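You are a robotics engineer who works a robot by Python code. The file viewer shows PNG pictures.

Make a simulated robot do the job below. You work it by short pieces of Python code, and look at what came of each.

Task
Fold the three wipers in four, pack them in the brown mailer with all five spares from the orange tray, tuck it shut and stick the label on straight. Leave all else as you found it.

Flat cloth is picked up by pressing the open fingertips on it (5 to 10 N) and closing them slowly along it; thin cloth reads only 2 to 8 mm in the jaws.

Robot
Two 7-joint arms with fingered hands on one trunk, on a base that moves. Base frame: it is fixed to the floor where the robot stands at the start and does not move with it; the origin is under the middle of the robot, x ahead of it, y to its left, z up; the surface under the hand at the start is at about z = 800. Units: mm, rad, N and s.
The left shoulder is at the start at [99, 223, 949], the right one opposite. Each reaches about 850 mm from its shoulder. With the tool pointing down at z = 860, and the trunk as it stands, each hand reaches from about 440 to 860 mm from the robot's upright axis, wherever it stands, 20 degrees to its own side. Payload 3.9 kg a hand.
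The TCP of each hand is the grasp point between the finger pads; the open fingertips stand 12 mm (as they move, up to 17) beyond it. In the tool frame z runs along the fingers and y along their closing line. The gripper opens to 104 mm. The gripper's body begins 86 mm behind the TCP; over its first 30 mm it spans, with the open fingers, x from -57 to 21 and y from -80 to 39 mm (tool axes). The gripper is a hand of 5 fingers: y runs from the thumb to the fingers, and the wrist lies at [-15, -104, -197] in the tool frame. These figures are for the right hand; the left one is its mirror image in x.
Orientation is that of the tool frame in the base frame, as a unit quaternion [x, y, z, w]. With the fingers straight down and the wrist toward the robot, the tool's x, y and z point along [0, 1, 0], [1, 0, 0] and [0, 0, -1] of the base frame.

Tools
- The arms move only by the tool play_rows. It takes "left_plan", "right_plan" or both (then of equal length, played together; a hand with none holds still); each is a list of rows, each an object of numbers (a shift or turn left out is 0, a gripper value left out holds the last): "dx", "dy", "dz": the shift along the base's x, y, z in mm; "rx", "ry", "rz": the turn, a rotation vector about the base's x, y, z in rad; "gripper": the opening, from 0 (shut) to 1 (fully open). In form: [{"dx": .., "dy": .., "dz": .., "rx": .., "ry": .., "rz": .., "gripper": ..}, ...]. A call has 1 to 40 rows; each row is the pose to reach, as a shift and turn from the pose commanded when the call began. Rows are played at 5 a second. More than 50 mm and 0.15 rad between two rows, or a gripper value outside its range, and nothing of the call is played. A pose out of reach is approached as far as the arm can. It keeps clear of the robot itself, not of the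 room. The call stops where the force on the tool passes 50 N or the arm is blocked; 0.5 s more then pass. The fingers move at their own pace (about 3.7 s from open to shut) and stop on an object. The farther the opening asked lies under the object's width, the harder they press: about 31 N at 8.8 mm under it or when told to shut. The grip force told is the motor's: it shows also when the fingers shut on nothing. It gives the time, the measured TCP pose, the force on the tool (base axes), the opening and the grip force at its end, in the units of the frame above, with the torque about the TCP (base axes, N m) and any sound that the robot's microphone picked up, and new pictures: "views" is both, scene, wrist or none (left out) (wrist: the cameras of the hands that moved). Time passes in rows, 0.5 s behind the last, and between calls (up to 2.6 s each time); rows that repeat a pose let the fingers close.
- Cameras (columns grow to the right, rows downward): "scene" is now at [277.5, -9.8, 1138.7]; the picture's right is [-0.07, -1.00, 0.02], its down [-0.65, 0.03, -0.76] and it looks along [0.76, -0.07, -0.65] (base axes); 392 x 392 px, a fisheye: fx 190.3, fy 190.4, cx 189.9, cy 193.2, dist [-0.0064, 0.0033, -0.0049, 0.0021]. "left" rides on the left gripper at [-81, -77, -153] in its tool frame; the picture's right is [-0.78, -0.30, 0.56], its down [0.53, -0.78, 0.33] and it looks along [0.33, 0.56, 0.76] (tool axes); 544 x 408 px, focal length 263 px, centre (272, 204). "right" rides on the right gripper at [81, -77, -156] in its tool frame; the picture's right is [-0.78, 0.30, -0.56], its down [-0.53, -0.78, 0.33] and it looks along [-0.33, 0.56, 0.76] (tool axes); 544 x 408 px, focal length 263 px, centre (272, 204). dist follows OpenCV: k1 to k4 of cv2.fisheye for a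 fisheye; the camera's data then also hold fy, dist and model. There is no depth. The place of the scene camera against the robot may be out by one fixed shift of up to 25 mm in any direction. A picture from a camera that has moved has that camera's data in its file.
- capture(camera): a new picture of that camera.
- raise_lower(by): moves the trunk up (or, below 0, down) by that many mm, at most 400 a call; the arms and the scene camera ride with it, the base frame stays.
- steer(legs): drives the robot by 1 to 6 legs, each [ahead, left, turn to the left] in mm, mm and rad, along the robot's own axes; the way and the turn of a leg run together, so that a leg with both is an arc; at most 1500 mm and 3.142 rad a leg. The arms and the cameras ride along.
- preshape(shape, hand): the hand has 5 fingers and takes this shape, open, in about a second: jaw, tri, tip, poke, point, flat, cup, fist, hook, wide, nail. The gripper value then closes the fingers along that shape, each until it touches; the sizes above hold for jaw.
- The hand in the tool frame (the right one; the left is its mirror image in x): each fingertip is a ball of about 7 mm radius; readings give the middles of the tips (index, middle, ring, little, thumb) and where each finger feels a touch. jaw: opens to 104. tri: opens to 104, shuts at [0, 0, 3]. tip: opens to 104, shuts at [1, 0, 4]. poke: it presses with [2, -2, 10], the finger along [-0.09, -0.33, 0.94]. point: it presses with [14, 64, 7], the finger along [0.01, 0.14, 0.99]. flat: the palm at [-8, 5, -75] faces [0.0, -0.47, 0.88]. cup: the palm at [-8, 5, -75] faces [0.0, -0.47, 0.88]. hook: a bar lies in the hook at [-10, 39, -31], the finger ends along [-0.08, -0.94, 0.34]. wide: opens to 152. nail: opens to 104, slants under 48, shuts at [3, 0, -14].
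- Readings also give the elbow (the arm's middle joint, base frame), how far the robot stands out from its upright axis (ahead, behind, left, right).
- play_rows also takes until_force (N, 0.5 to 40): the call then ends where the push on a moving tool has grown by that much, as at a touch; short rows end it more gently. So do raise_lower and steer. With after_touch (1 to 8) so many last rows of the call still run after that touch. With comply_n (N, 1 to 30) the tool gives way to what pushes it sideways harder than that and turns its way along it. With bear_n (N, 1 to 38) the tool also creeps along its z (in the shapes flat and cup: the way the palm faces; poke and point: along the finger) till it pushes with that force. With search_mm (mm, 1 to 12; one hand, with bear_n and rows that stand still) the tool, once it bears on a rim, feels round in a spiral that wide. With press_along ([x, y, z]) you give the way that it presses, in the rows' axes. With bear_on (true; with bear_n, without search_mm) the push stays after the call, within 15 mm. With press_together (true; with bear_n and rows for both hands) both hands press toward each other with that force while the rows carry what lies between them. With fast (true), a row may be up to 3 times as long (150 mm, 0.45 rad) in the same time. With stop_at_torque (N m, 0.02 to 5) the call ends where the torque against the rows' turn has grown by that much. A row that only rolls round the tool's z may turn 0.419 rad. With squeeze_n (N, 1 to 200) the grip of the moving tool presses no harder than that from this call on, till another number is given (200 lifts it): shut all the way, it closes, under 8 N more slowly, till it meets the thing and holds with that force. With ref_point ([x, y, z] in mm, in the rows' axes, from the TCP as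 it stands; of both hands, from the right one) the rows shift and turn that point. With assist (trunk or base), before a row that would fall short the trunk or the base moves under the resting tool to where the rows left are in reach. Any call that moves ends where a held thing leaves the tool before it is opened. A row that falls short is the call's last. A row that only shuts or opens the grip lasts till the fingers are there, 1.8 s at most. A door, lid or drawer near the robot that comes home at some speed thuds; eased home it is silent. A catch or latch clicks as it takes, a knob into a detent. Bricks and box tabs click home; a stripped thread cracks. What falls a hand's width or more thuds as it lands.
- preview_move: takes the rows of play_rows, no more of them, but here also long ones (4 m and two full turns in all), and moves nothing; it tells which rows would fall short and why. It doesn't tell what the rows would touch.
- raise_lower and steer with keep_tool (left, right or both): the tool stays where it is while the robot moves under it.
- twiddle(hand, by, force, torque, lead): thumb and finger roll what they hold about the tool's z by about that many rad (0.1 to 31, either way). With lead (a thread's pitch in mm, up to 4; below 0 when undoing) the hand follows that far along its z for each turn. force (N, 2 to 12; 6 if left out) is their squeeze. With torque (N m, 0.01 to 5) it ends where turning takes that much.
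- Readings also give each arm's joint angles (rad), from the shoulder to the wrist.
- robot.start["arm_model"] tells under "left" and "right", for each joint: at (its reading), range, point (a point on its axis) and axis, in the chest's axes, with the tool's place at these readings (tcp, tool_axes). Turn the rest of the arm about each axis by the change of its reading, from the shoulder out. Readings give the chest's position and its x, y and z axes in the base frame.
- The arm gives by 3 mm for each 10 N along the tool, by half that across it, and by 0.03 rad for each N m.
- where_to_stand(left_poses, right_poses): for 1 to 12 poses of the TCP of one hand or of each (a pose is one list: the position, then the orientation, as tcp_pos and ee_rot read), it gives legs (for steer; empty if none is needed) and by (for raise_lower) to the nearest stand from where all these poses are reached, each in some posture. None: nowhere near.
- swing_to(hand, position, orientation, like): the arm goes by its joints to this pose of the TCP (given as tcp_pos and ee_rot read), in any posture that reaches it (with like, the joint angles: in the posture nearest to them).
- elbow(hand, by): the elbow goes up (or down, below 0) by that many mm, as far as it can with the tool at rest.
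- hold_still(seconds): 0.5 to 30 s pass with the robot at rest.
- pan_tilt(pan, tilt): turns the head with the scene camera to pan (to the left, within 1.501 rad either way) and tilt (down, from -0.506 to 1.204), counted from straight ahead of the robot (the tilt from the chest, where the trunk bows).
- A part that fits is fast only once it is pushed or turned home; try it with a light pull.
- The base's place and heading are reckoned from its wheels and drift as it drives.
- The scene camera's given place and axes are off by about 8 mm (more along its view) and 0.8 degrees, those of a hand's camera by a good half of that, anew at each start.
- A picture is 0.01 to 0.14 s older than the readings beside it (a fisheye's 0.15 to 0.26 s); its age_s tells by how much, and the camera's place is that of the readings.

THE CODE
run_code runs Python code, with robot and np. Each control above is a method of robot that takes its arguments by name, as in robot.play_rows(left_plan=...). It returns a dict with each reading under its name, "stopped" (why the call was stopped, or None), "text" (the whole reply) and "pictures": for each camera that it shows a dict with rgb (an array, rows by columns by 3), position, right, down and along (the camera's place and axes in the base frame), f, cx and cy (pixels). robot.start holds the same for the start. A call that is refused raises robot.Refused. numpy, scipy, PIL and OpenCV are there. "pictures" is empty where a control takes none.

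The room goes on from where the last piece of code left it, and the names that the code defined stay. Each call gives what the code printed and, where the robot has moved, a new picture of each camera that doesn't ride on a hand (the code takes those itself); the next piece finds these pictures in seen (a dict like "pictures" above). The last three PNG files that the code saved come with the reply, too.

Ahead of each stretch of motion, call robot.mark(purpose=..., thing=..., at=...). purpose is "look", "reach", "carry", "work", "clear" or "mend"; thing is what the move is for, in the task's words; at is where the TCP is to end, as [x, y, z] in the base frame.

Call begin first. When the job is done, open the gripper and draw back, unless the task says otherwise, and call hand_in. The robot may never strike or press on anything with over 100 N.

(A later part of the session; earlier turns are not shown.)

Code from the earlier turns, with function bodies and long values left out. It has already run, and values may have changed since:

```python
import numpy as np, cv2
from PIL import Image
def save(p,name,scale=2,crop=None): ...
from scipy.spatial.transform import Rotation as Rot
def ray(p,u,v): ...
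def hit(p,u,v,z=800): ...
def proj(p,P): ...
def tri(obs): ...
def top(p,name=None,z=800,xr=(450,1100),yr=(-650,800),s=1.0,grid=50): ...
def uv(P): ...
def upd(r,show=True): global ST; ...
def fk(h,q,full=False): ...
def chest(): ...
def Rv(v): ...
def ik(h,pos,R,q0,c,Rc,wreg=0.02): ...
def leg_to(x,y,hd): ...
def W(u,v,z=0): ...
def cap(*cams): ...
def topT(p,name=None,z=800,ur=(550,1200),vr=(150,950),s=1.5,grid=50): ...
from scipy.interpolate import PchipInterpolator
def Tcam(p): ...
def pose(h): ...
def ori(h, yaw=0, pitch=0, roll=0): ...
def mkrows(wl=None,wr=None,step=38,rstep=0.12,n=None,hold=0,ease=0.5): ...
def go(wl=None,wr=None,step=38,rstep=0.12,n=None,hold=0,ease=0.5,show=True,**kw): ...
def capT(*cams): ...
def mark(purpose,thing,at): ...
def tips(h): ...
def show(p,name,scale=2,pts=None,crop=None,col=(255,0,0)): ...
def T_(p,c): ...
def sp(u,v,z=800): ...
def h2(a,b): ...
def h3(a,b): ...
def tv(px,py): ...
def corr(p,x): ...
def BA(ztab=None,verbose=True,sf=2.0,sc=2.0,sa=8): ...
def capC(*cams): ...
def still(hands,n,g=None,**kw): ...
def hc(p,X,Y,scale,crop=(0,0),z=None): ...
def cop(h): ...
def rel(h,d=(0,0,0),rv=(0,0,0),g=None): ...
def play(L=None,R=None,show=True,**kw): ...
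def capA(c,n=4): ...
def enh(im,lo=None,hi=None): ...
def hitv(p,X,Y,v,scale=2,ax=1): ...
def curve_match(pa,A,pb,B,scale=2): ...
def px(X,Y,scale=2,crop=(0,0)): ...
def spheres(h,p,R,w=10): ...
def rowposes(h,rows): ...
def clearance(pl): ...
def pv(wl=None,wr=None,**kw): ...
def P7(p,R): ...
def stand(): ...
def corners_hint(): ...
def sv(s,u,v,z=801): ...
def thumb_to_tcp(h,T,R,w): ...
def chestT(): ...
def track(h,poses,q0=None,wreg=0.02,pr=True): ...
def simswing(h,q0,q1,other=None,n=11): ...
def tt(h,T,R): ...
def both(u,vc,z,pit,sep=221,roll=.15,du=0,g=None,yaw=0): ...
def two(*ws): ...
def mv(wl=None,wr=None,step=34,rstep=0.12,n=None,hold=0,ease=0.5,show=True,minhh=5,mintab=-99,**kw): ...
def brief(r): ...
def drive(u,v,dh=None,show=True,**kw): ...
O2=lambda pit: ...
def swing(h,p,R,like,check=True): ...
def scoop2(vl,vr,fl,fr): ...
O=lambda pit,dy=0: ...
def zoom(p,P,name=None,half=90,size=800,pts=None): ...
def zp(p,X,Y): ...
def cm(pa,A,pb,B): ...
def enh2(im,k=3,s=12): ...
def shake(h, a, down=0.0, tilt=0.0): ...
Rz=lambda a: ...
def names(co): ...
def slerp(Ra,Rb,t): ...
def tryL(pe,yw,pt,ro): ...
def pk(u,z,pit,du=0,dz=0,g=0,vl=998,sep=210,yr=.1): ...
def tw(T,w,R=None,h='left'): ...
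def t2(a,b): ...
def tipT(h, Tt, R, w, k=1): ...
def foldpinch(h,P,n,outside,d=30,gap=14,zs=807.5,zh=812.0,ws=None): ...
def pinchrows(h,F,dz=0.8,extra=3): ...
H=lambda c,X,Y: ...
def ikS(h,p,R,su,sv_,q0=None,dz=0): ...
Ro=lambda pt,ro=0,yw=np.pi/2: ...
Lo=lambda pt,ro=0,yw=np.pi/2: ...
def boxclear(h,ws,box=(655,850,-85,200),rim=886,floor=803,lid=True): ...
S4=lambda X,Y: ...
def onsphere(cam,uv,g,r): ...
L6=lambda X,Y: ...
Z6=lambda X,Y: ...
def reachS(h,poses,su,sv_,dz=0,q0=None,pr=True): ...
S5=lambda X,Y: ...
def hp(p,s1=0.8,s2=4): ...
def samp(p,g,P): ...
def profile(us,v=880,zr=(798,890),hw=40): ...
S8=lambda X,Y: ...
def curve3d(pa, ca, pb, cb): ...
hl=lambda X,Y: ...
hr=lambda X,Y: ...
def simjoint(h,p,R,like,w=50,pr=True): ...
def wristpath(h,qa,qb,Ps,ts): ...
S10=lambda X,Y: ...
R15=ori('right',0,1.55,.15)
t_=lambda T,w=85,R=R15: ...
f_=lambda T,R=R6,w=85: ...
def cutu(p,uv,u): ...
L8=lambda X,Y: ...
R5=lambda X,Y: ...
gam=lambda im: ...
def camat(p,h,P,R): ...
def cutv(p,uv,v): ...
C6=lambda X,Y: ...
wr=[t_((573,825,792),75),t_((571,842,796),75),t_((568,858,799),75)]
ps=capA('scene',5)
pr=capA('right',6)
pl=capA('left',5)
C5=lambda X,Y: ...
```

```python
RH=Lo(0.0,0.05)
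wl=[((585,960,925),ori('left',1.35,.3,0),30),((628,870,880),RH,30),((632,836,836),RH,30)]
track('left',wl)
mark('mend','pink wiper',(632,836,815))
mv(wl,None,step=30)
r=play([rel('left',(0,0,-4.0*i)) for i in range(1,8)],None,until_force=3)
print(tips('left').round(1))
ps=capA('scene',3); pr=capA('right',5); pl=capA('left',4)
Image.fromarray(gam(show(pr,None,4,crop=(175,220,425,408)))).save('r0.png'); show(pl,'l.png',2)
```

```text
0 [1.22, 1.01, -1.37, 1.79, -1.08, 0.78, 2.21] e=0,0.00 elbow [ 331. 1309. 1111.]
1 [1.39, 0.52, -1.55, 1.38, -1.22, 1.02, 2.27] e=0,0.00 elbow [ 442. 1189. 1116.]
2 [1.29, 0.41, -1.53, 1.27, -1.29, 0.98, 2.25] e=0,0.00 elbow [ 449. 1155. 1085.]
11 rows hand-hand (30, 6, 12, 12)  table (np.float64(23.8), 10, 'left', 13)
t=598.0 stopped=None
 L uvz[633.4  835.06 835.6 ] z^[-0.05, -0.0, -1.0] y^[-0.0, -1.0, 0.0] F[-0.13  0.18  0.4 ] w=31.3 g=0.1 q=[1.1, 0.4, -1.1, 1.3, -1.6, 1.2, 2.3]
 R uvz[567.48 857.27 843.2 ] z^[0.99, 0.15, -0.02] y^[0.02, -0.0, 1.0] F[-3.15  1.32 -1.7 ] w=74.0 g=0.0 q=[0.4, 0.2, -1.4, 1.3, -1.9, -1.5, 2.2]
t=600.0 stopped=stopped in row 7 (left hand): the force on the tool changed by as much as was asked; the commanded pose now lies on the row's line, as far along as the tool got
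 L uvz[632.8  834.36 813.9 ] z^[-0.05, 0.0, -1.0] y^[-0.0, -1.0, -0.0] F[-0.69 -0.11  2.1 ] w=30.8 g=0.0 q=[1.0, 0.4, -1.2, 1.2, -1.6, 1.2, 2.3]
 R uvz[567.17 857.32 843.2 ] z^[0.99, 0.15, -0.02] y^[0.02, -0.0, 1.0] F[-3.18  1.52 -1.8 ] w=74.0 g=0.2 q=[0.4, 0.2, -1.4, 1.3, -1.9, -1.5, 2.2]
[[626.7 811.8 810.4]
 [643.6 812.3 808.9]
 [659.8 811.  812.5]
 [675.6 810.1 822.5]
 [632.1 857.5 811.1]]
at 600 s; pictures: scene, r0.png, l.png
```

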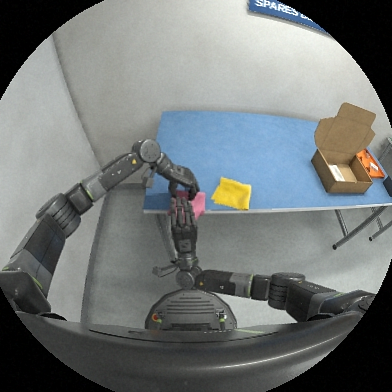

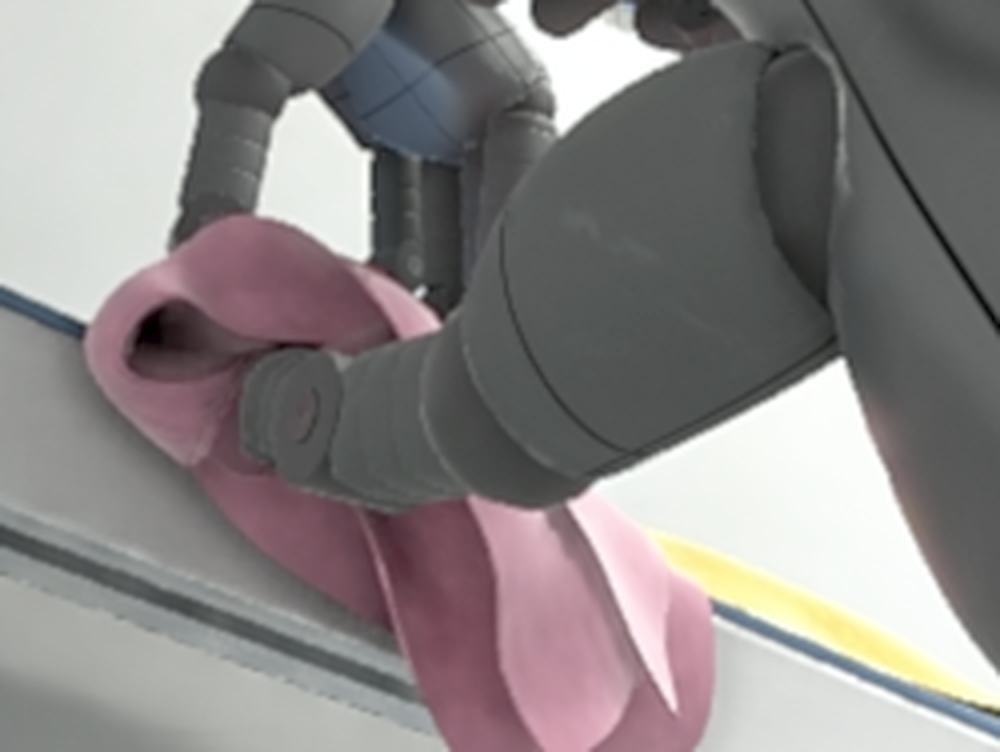

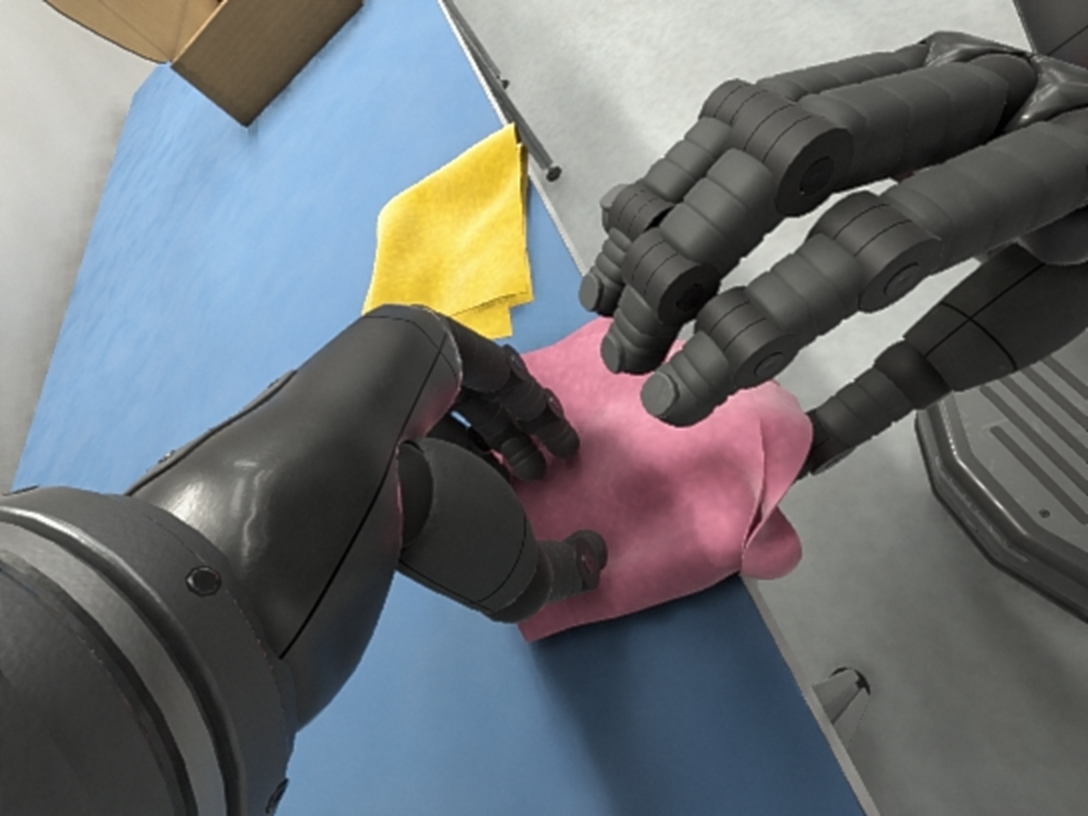

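```python
R12=ori('right',0,1.15,.15)
wr=[t_((570,860,798),48,ori('right',0,1.4,.15)),t_((573,863,797),36,R12),t_((573,864,797),22,R12),t_((571,865,798),10,R12)]
pv(None,wr,step=8,rstep=.07)
def rowsW(h,ws):
    # one row per waypoint, with its own opening
    p0,R0=pose(h); return [rel(h,np.array(P)-p0,Rot.from_matrix(R@R0.T).as_rotvec(),g) for P,R,g in ws]
def thumbrows(keys,n,h='right'):
    # keys: (thumb pos, w, pitch); interpolated so the thumb tip follows the keys while the jaw changes
    K=np.array([np.r_[k[0],k[1],k[2]] for k in keys],float); t=np.linspace(0,len(K)-1,n+1)[1:]; Q=PchipInterpolator(np.arange(len(K)),K)(t)
    return [tw(q[:3],q[3],ori(h,0,q[4],.15),h) for q in Q]
ws=thumbrows([((568,858,799),74,1.55),((570,860,798),50,1.4),((573,863,797),34,1.17),((573,865,797),18,1.15),((571,866,798),6,1.15)],14)
mark('mend','pink wiper',ws[-1][0])
play(None,rowsW('right',ws))
pr=capA('right',5); pl=capA('left',4); print(tips('right').round(1))
Image.fromarray(gam(show(pr,None,4,crop=(175,200,425,408)))).save('r0.png'); show(pl,'l.png',4,crop=(230,130,470,340))
```

```text
9 rows: every row is in reach || hand-hand (25, 5, 17, 12)  table (np.float64(-1.2), 6, 'right', 16)
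t=604.2 stopped=None
 L uvz[632.94 834.79 814.  ] z^[-0.05, 0.0, -1.0] y^[-0.0, -1.0, -0.0] F[-0.37  0.45  2.8 ] w=30.8 g=0.0 q=[1.0, 0.4, -1.2, 1.2, -1.6, 1.2, 2.3]
 R uvz[571.2  866.37 810.  ] z^[0.9, 0.15, -0.4] y^[0.41, 0.0, 0.91] F[-0.57  0.42 -1.2 ] w=4.4 g=2.4 q=[0.3, 0.2, -1.3, 1.5, -1.6, -1.2, 1.9]
[[577.7 872.6 816.6]
 [579.2 856.4 815.9]
 [578.  840.9 812.6]
 [569.2 822.  819.2]
 [569.1 866.3 804.3]]
at 604 s; pictures: scene, r0.png, l.png
```

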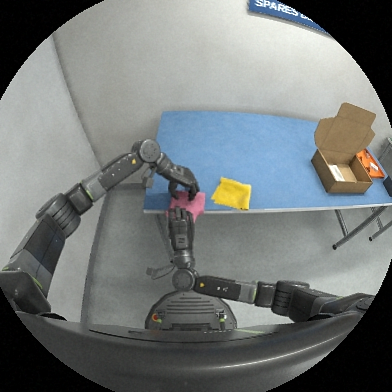

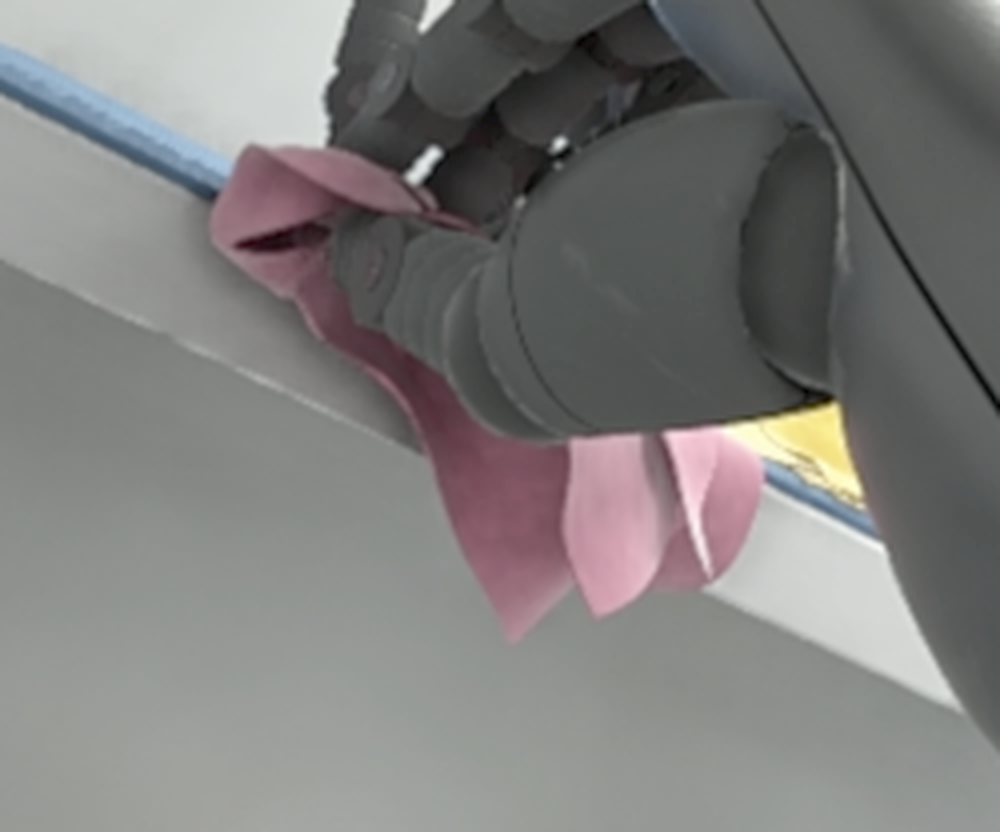

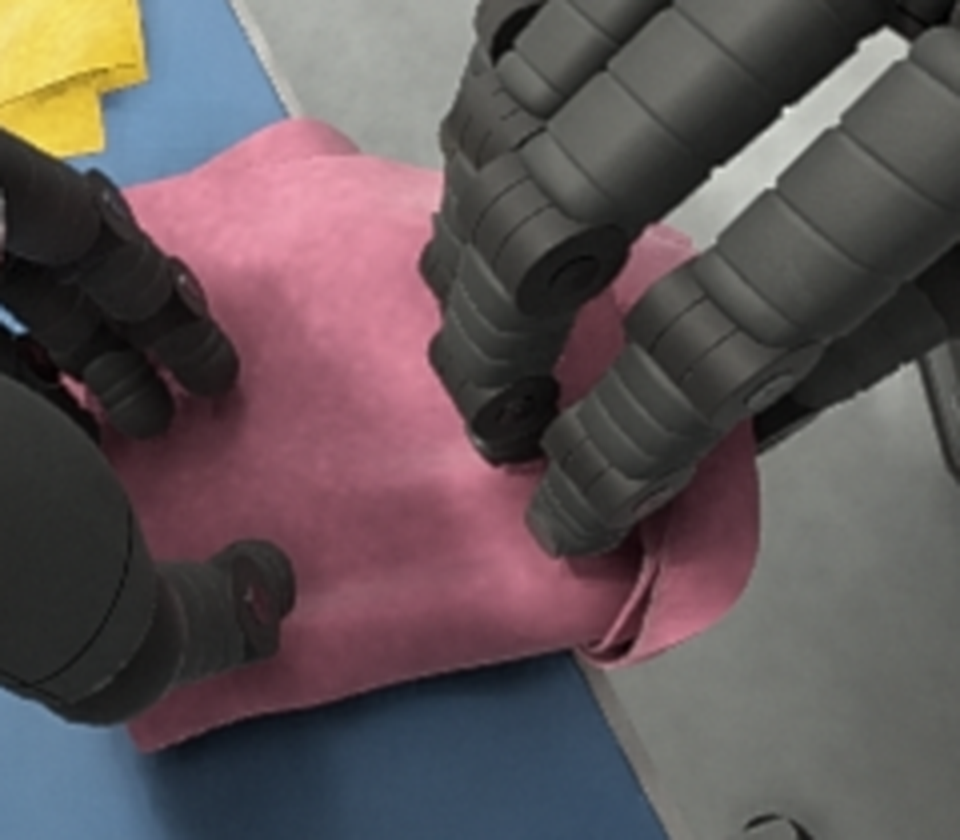

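```python
play(None,[rel('right',d,g=10) for d in [(0,3,-1),(-2,7,-2),(-8,11,-3),(-15,13,-4),(-22,13,-5),(-28,13,-6)]])
pr=capA('right',5); pl=capA('left',4); print(tips('right').round(1))
Image.fromarray(gam(show(pr,None,4,crop=(175,200,425,408)))).save('r0.png'); show(pl,'l.png',4,crop=(230,130,470,340))
```

```text
t=606.0 stopped=None
 L uvz[632.92 834.89 813.9 ] z^[-0.05, 0.0, -1.0] y^[-0.0, -1.0, -0.0] F[0.26 0.24 2.2 ] w=31.1 g=0.1 q=[1.0, 0.4, -1.2, 1.2, -1.6, 1.2, 2.3]
 R uvz[543.03 879.8  804.2 ] z^[0.9, 0.15, -0.4] y^[0.4, 0.0, 0.92] F[-1.26  0.91 -1.2 ] w=10.2 g=0.1 q=[0.3, 0.2, -1.4, 1.5, -1.6, -1.3, 1.9]
[[550.4 886.5 813.9]
 [553.7 869.8 812.9]
 [552.8 853.4 814.4]
 [543.4 836.7 818.9]
 [540.3 880.2 791. ]]
at 606 s; pictures: scene, r0.png, l.png
```

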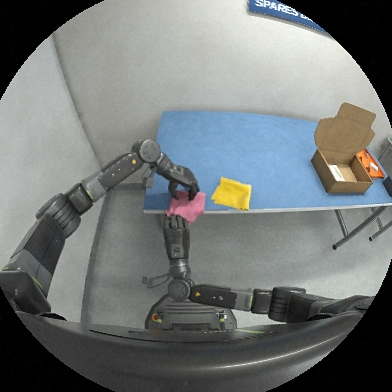

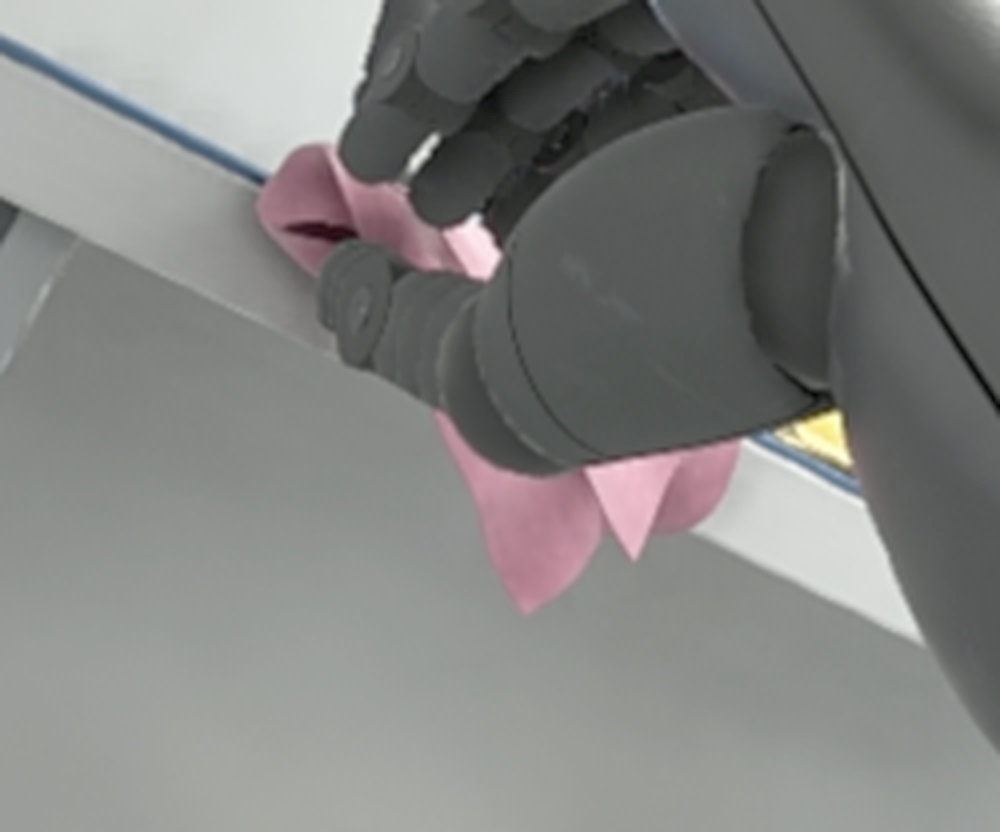

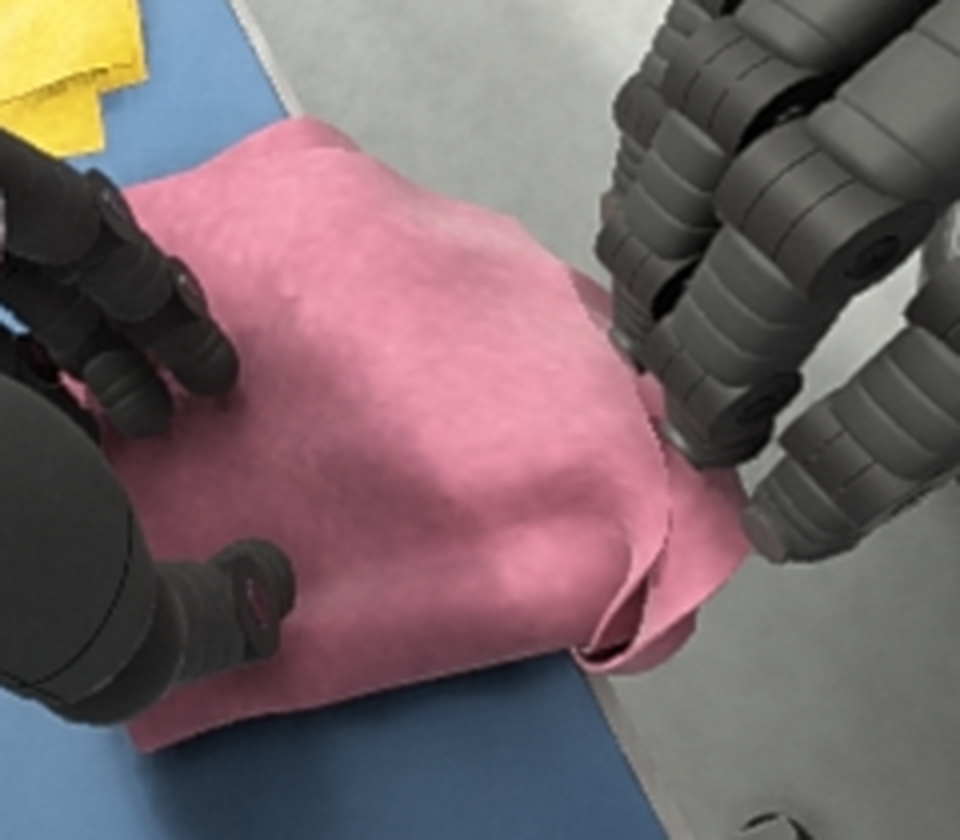

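```python
wr=[t_((528,872,778),40,ori('right',0,1.3,.15)),t_((528,845,745),70,R15),t_((535,835,730),80,R15)]
mark('reach','pink wiper',wr[-1][0])
mv(None,wr,step=18)
ps=capA('scene',4); pr=capA('right',6); pl=capA('left',4)
Image.fromarray(gam(show(pr,None,6,crop=(170,170,350,340)))).save('r0.png'); show(pl,'l.png',4,crop=(230,130,470,340)); show(ps,'s.png',12,crop=(160,170,235,235))
```

```text
6 rows hand-hand (66, 0, 17, 13)  table (np.float64(34.1), 0, 'right', 13)
t=608.1 stopped=None
 L uvz[632.56 834.62 814.2 ] z^[-0.05, 0.0, -1.0] y^[-0.0, -1.0, -0.0] F[-0.72  0.09  2.7 ] w=30.6 g=0.0 q=[1.0, 0.4, -1.2, 1.2, -1.6, 1.2, 2.3]
 R uvz[532.45 834.37 777.6 ] z^[0.99, 0.15, -0.02] y^[0.02, -0.0, 1.0] F[-3.36  1.39 -1.6 ] w=80.9 g=0.1 q=[0.3, 0.1, -1.5, 1.0, -2.0, -1.6, 2.3]
at 608 s; pictures: scene, r0.png, l.png, s.png
```

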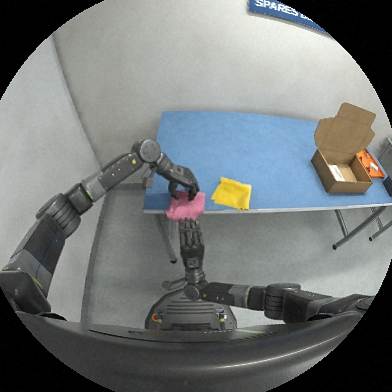

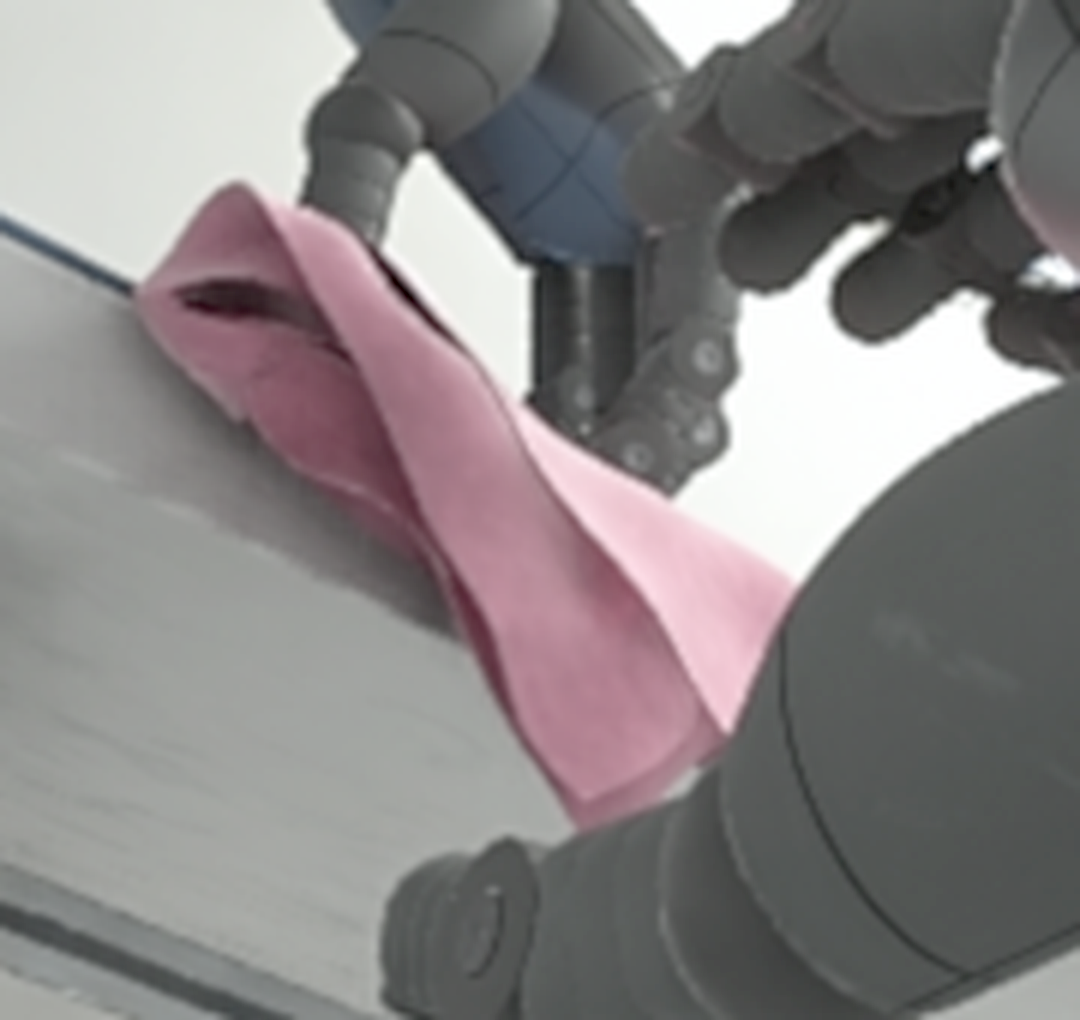

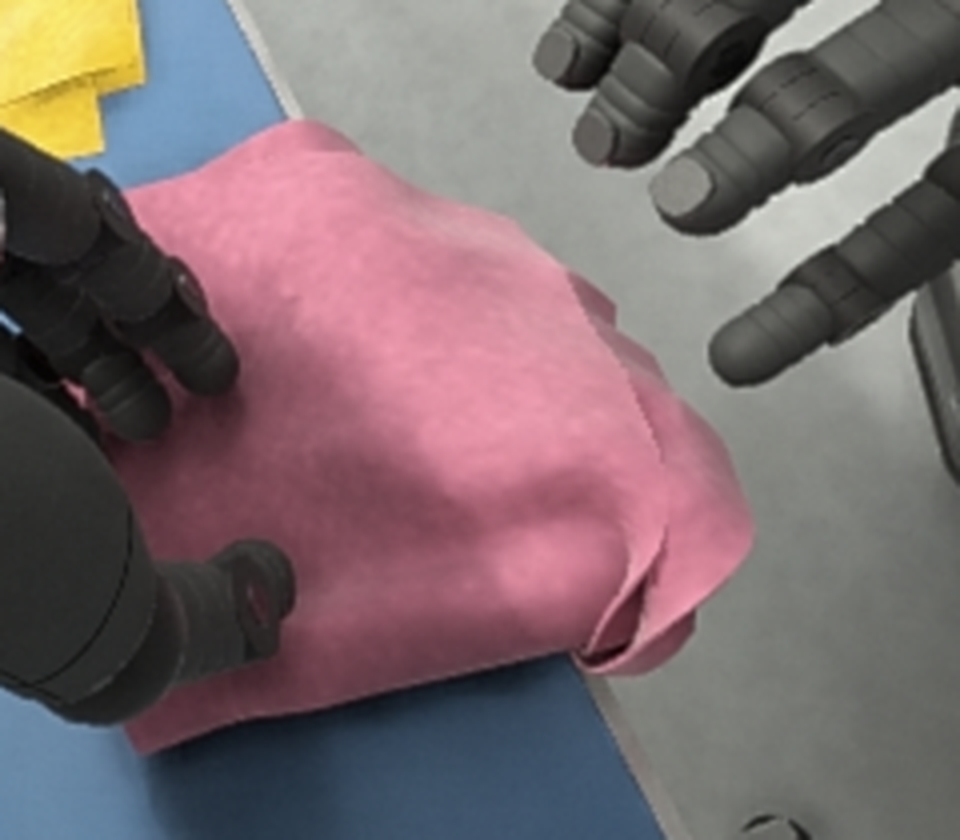

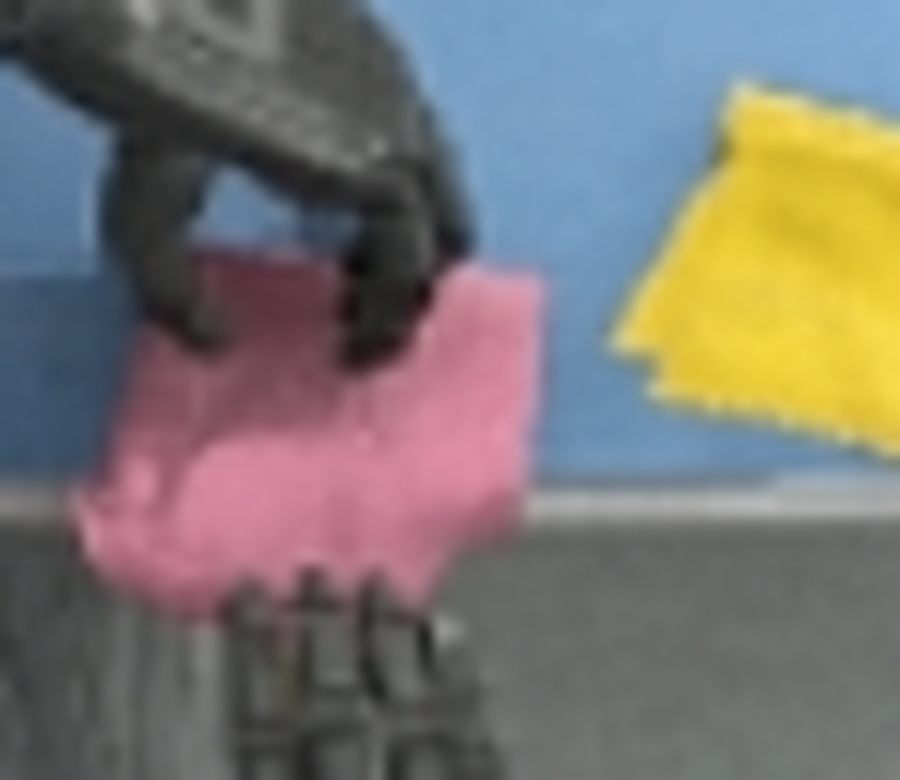

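```python
L4=lambda X,Y:(pl,230+(X+.5)/4-.5,130+(Y+.5)/4-.5); R6_=lambda X,Y:(pr,170+(X+.5)/6-.5,170+(Y+.5)/6-.5)
for q in [(140,752),(350,697),(572,652),(600,672),(690,645),(752,535),(630,555),(666,470)]: print(q,hit(*L4(*q),803).round(),hit(*L4(*q),812).round())
print(tri([L4(590,668),R6_(137,300)])); print(tri([L4(752,535),R6_(262,195)])); print(tri([L4(695,625),R6_(178,298)]))
for q in [(137,300),(190,365),(240,418),(300,468),(420,560)]: print(cutu(pr,R6_(*q)[1:],584).round())
```

```text
(140, 752) [668. 874. 803.] [663. 876. 812.]
(350, 697) [624. 881. 803.] [621. 883. 812.]
(572, 652) [586. 889. 803.] [585. 891. 812.]
(600, 672) [584. 894. 803.] [583. 895. 812.]
(690, 645) [570. 895. 803.] [570. 897. 812.]
(752, 535) [554. 885. 803.] [554. 887. 812.]
(630, 555) [571. 880. 803.] [570. 882. 812.]
(666, 470) [559. 871. 803.] [559. 873. 812.]
(array([586.35, 892.47, 794.51]), [1.005316957179373, 1.0053783420865472])
(array([553.87, 885.44, 802.07]), [0.5516898872459212, 0.5517723194686642])
(array([568.52, 890.07, 789.82]), [1.2736010366340007, 1.2736729116209722])
[584. 893. 793.]
[584. 883. 788.]
[584. 873. 785.]
[584. 862. 782.]
[584. 841. 778.]
at 608 s; pictures: none, as the robot has not moved
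```

```python
wr=[t_((558,868,755),72),t_((578,877,775),60),t_((581,877,792),44),t_((581.5,877,803),34),t_((586,877,810),30),t_((594,876,810),30)]
pv(None,wr,step=11)
mark('reach','pink wiper',wr[-1][0])
mv(None,wr,step=11)
pr=capA('right',5); pl=capA('left',4); print(tips('right').round(1))
Image.fromarray(gam(show(pr,None,5,crop=(190,200,390,390)))).save('r0.png'); show(pl,'l.png',4,crop=(230,130,470,340))
```

```text
11 rows: every row is in reach || hand-hand (21, 10, 18, 13)  table (np.float64(-6.6), 7, 'right', 16)
11 rows hand-hand (21, 10, 18, 13)  table (np.float64(-6.6), 7, 'right', 16)
t=610.9 stopped=None
 L uvz[633.6  835.09 813.7 ] z^[-0.05, 0.0, -1.0] y^[-0.0, -1.0, -0.0] F[ 0.23 -0.17  2.  ] w=31.5 g=0.1 q=[1.0, 0.4, -1.2, 1.2, -1.6, 1.2, 2.3]
 R uvz[592.71 874.96 832.3 ] z^[0.99, 0.15, -0.02] y^[0.02, 0.0, 1.0] F[-3.18  1.52  0.5 ] w=27.0 g=0.0 q=[0.4, 0.1, -1.4, 1.1, -1.9, -1.5, 2.2]
  > right_touch: [-, -, -, -, [0.0, -32.3, -0.4]]
[[596.6 882.1 853.8]
 [598.7 864.7 853.9]
 [597.2 847.3 854.2]
 [588.  832.  857.4]
 [595.4 874.4 810. ]]
at 611 s; pictures: scene, r0.png, l.png
```

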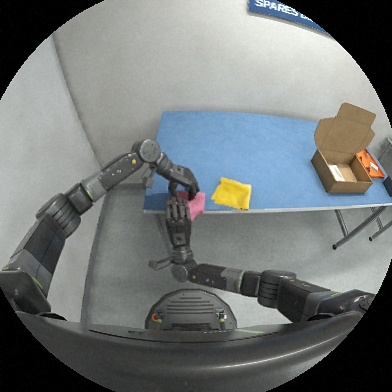

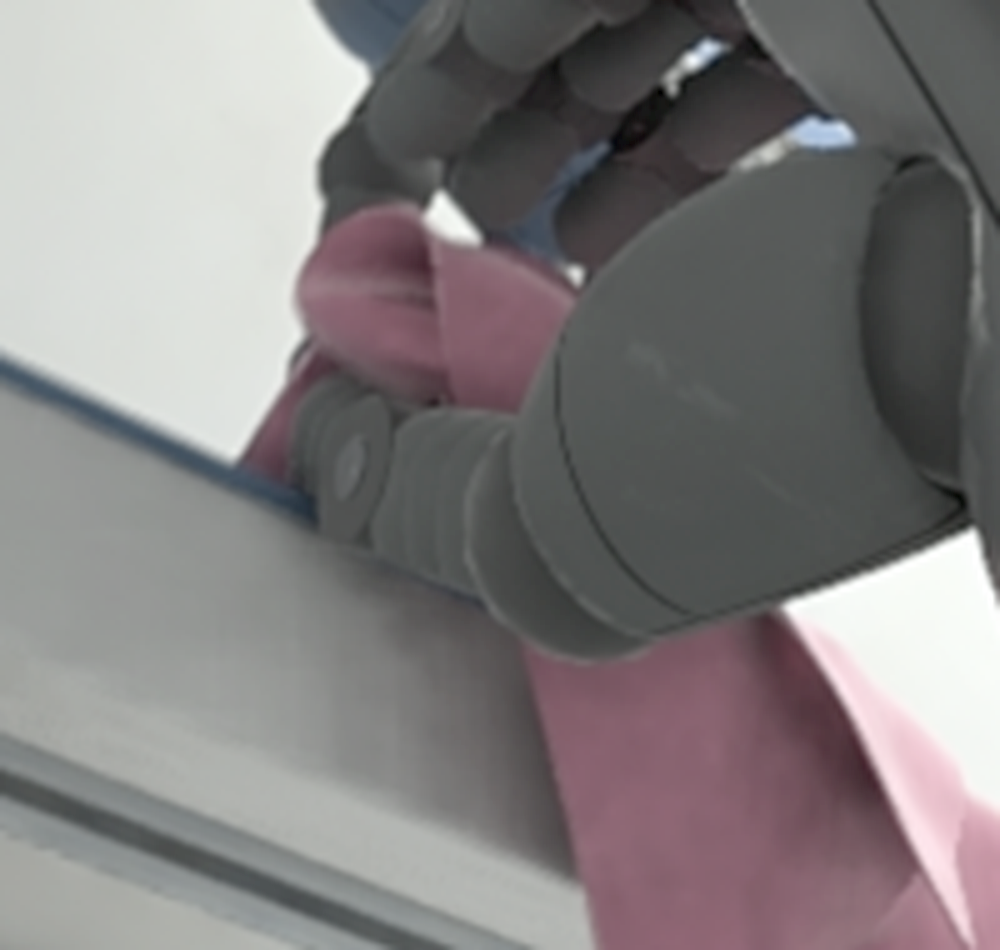

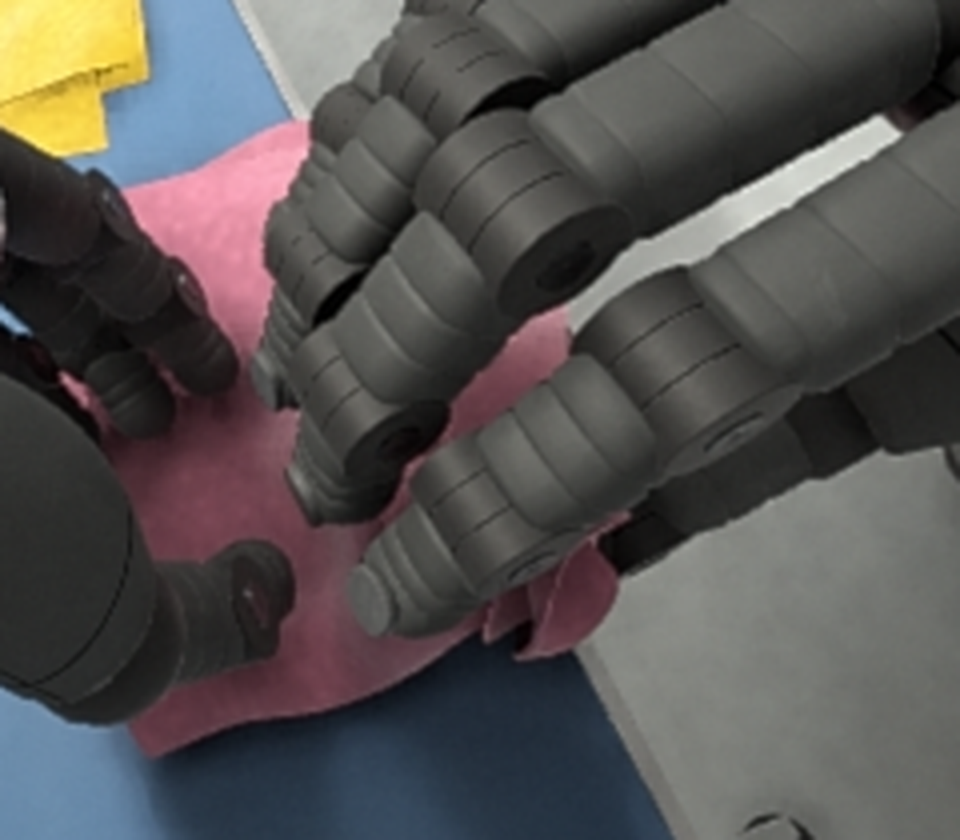

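```python
wr=[t_((593,866,813),30),t_((591,848,813),30),t_((589,830,813),30)]
mark('reach','pink wiper',wr[-1][0])
mv(None,wr,step=9)
pr=capA('right',5); pl=capA('left',4); print(tips('right').round(1))
Image.fromarray(gam(show(pr,None,5,crop=(170,190,390,400)))).save('r0.png'); show(pl,'l.png',4,crop=(230,130,470,340))
```

```text
6 rows hand-hand (22, 5, 9, 14)  table (np.float64(3.4), 0, 'right', 16)
t=613.0 stopped=None
 L uvz[633.63 834.9  814.1 ] z^[-0.05, 0.0, -1.0] y^[-0.0, -1.0, -0.0] F[ 0.51 -0.02  2.8 ] w=28.7 g=0.1 q=[1.0, 0.4, -1.2, 1.2, -1.6, 1.2, 2.3]
 R uvz[586.14 829.76 835.7 ] z^[0.99, 0.15, -0.02] y^[0.02, -0.0, 1.0] F[-3.14  1.93 -1.6 ] w=30.4 g=0.1 q=[0.4, 0.2, -1.4, 1.3, -1.9, -1.5, 2.2]
[[590.  836.7 857.2]
 [592.1 819.3 857.2]
 [590.8 803.1 858.8]
 [581.5 786.6 860.5]
 [588.3 830.7 812.4]]
at 613 s; pictures: scene, r0.png, l.png
```

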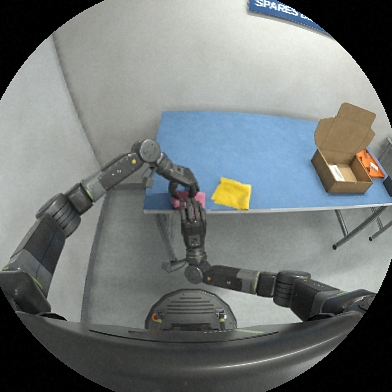

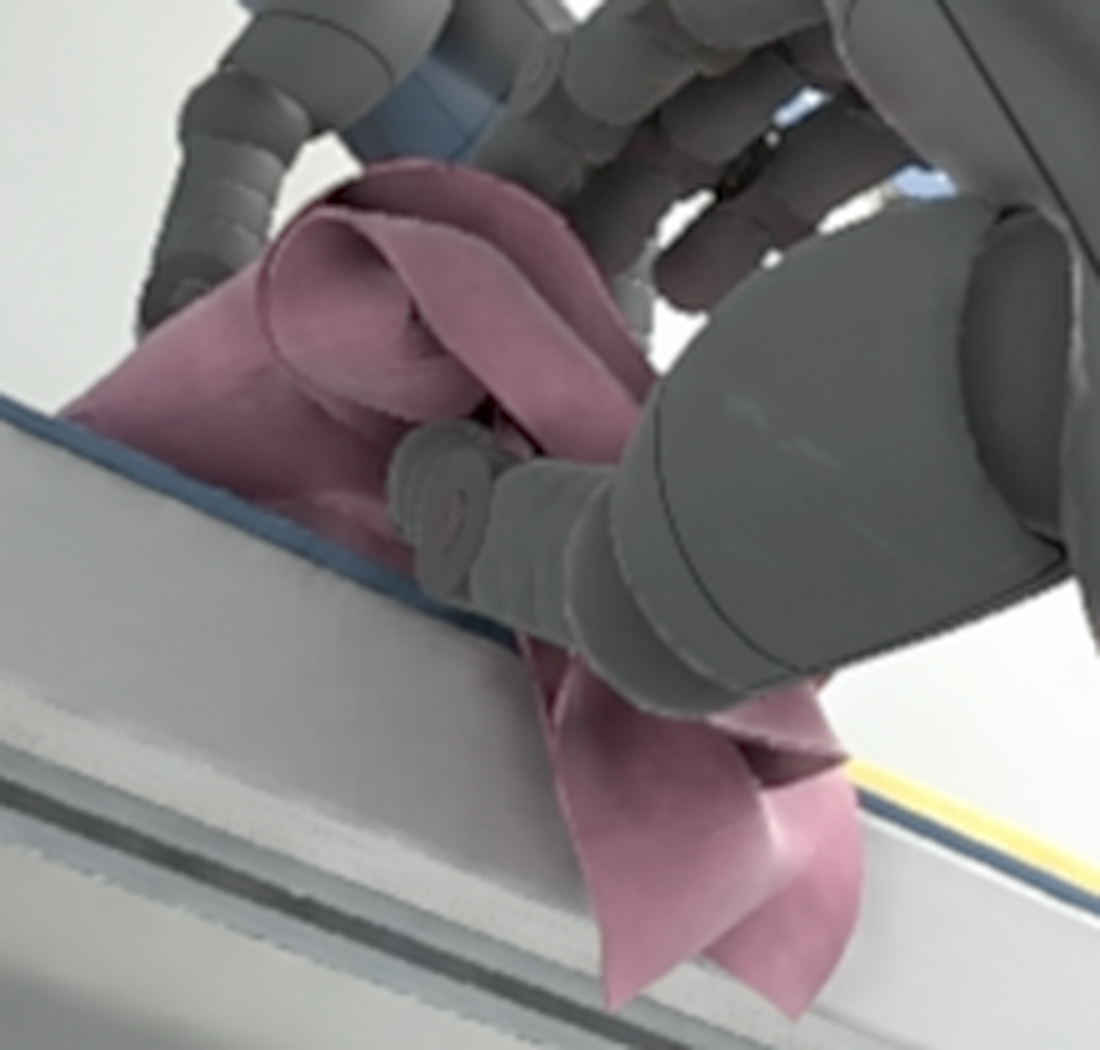

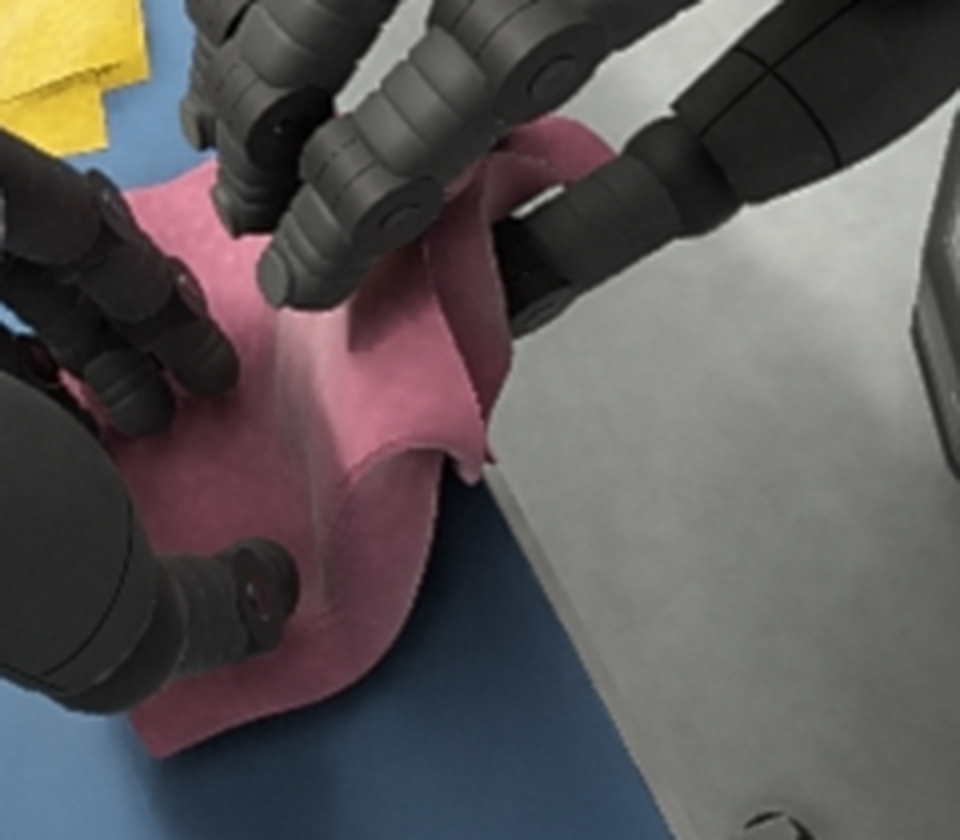

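```python
wr=[t_((588,845,811.5),34),t_((588,866,811),34)]
mark('mend','pink wiper',wr[-1][0])
mv(None,wr,step=9)
pr=capA('right',5); pl=capA('left',4); print(tips('right').round(1))
Image.fromarray(gam(show(pr,None,5,crop=(170,190,390,400)))).save('r0.png'); show(pl,'l.png',4,crop=(230,130,470,340))
```

```text
5 rows hand-hand (23, 0, 9, 14)  table (np.float64(2.3), 4, 'right', 16)
t=614.6 stopped=None
 L uvz[633.32 834.95 813.2 ] z^[-0.05, 0.0, -1.0] y^[-0.0, -1.0, -0.0] F[-0.3  -0.05  1.5 ] w=24.5 g=3.3 q=[1.0, 0.4, -1.2, 1.2, -1.6, 1.2, 2.2]
 R uvz[585.93 866.08 835.2 ] z^[0.99, 0.15, -0.02] y^[0.02, -0.0, 1.0] F[-3.54  1.26 -1.4 ] w=34.9 g=0.0 q=[0.4, 0.1, -1.4, 1.2, -1.9, -1.5, 2.2]
[[589.3 872.5 858.5]
 [592.2 855.7 858.7]
 [590.9 839.7 860. ]
 [580.4 822.9 862.4]
 [588.1 866.8 810.1]]
at 615 s; pictures: scene, r0.png, l.png
```

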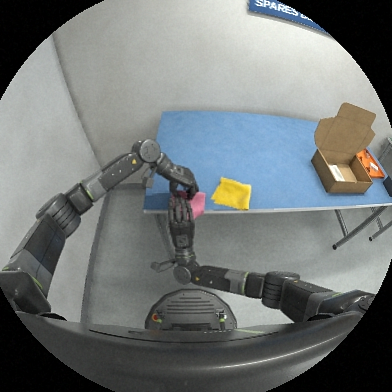

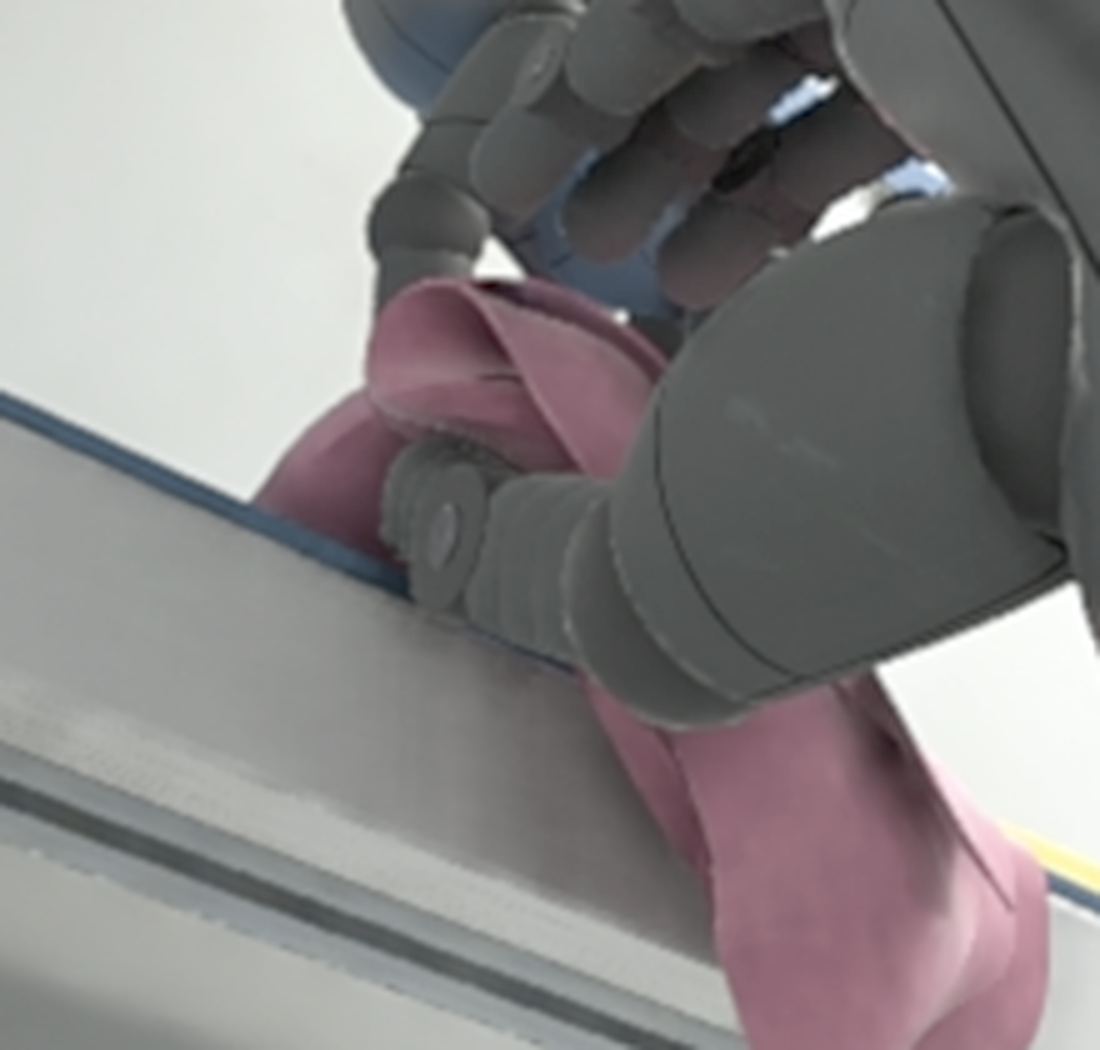

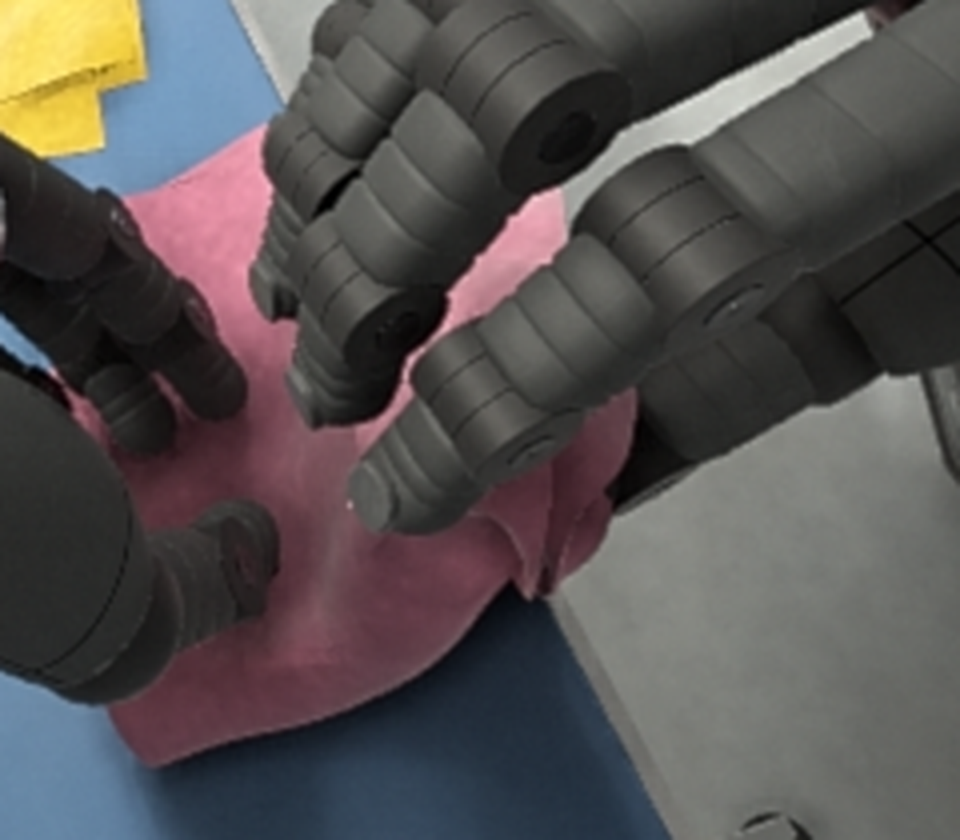

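```python
ws=thumbrows([((588,866,811),34,1.55),((591,866,811),24,1.36),((592,866,811),10,1.27),((592,866,811.5),0,1.25)],9)
mark('reach','pink wiper',ws[-1][0])
rows=rowsW('right',ws); play(None,rows+[dict(rows[-1]) for _ in range(3)])
pr=capA('right',5); pl=capA('left',4); print(tips('right').round(1))
Image.fromarray(gam(show(pr,None,5,crop=(170,190,390,400)))).save('r0.png'); show(pl,'l.png',4,crop=(230,130,470,340))
```

```text
t=617.9 stopped=None
 L uvz[633.36 834.65 813.9 ] z^[-0.05, 0.0, -1.0] y^[-0.0, -1.0, -0.0] F[-0.02 -0.51  2.3 ] w=18.9 g=0.1 q=[1.0, 0.4, -1.2, 1.2, -1.6, 1.2, 2.2]
 R uvz[590.93 865.16 819.6 ] z^[0.94, 0.15, -0.3] y^[0.31, 0.0, 0.95] F[-1.78  1.03 -1.2 ] w=1.7 g=31.9 q=[0.4, 0.2, -1.4, 1.4, -1.6, -1.3, 2.0]
  > left_mean force: [-0.08, -0.59, 2.18]
  > right_mean force: [-1.51, 1.24, -1.19]
[[597.9 871.5 828.1]
 [597.8 854.9 825.7]
 [595.4 838.3 821.3]
 [588.1 821.5 825.9]
 [591.  866.3 815.2]]
at 618 s; pictures: scene, r0.png, l.png
```

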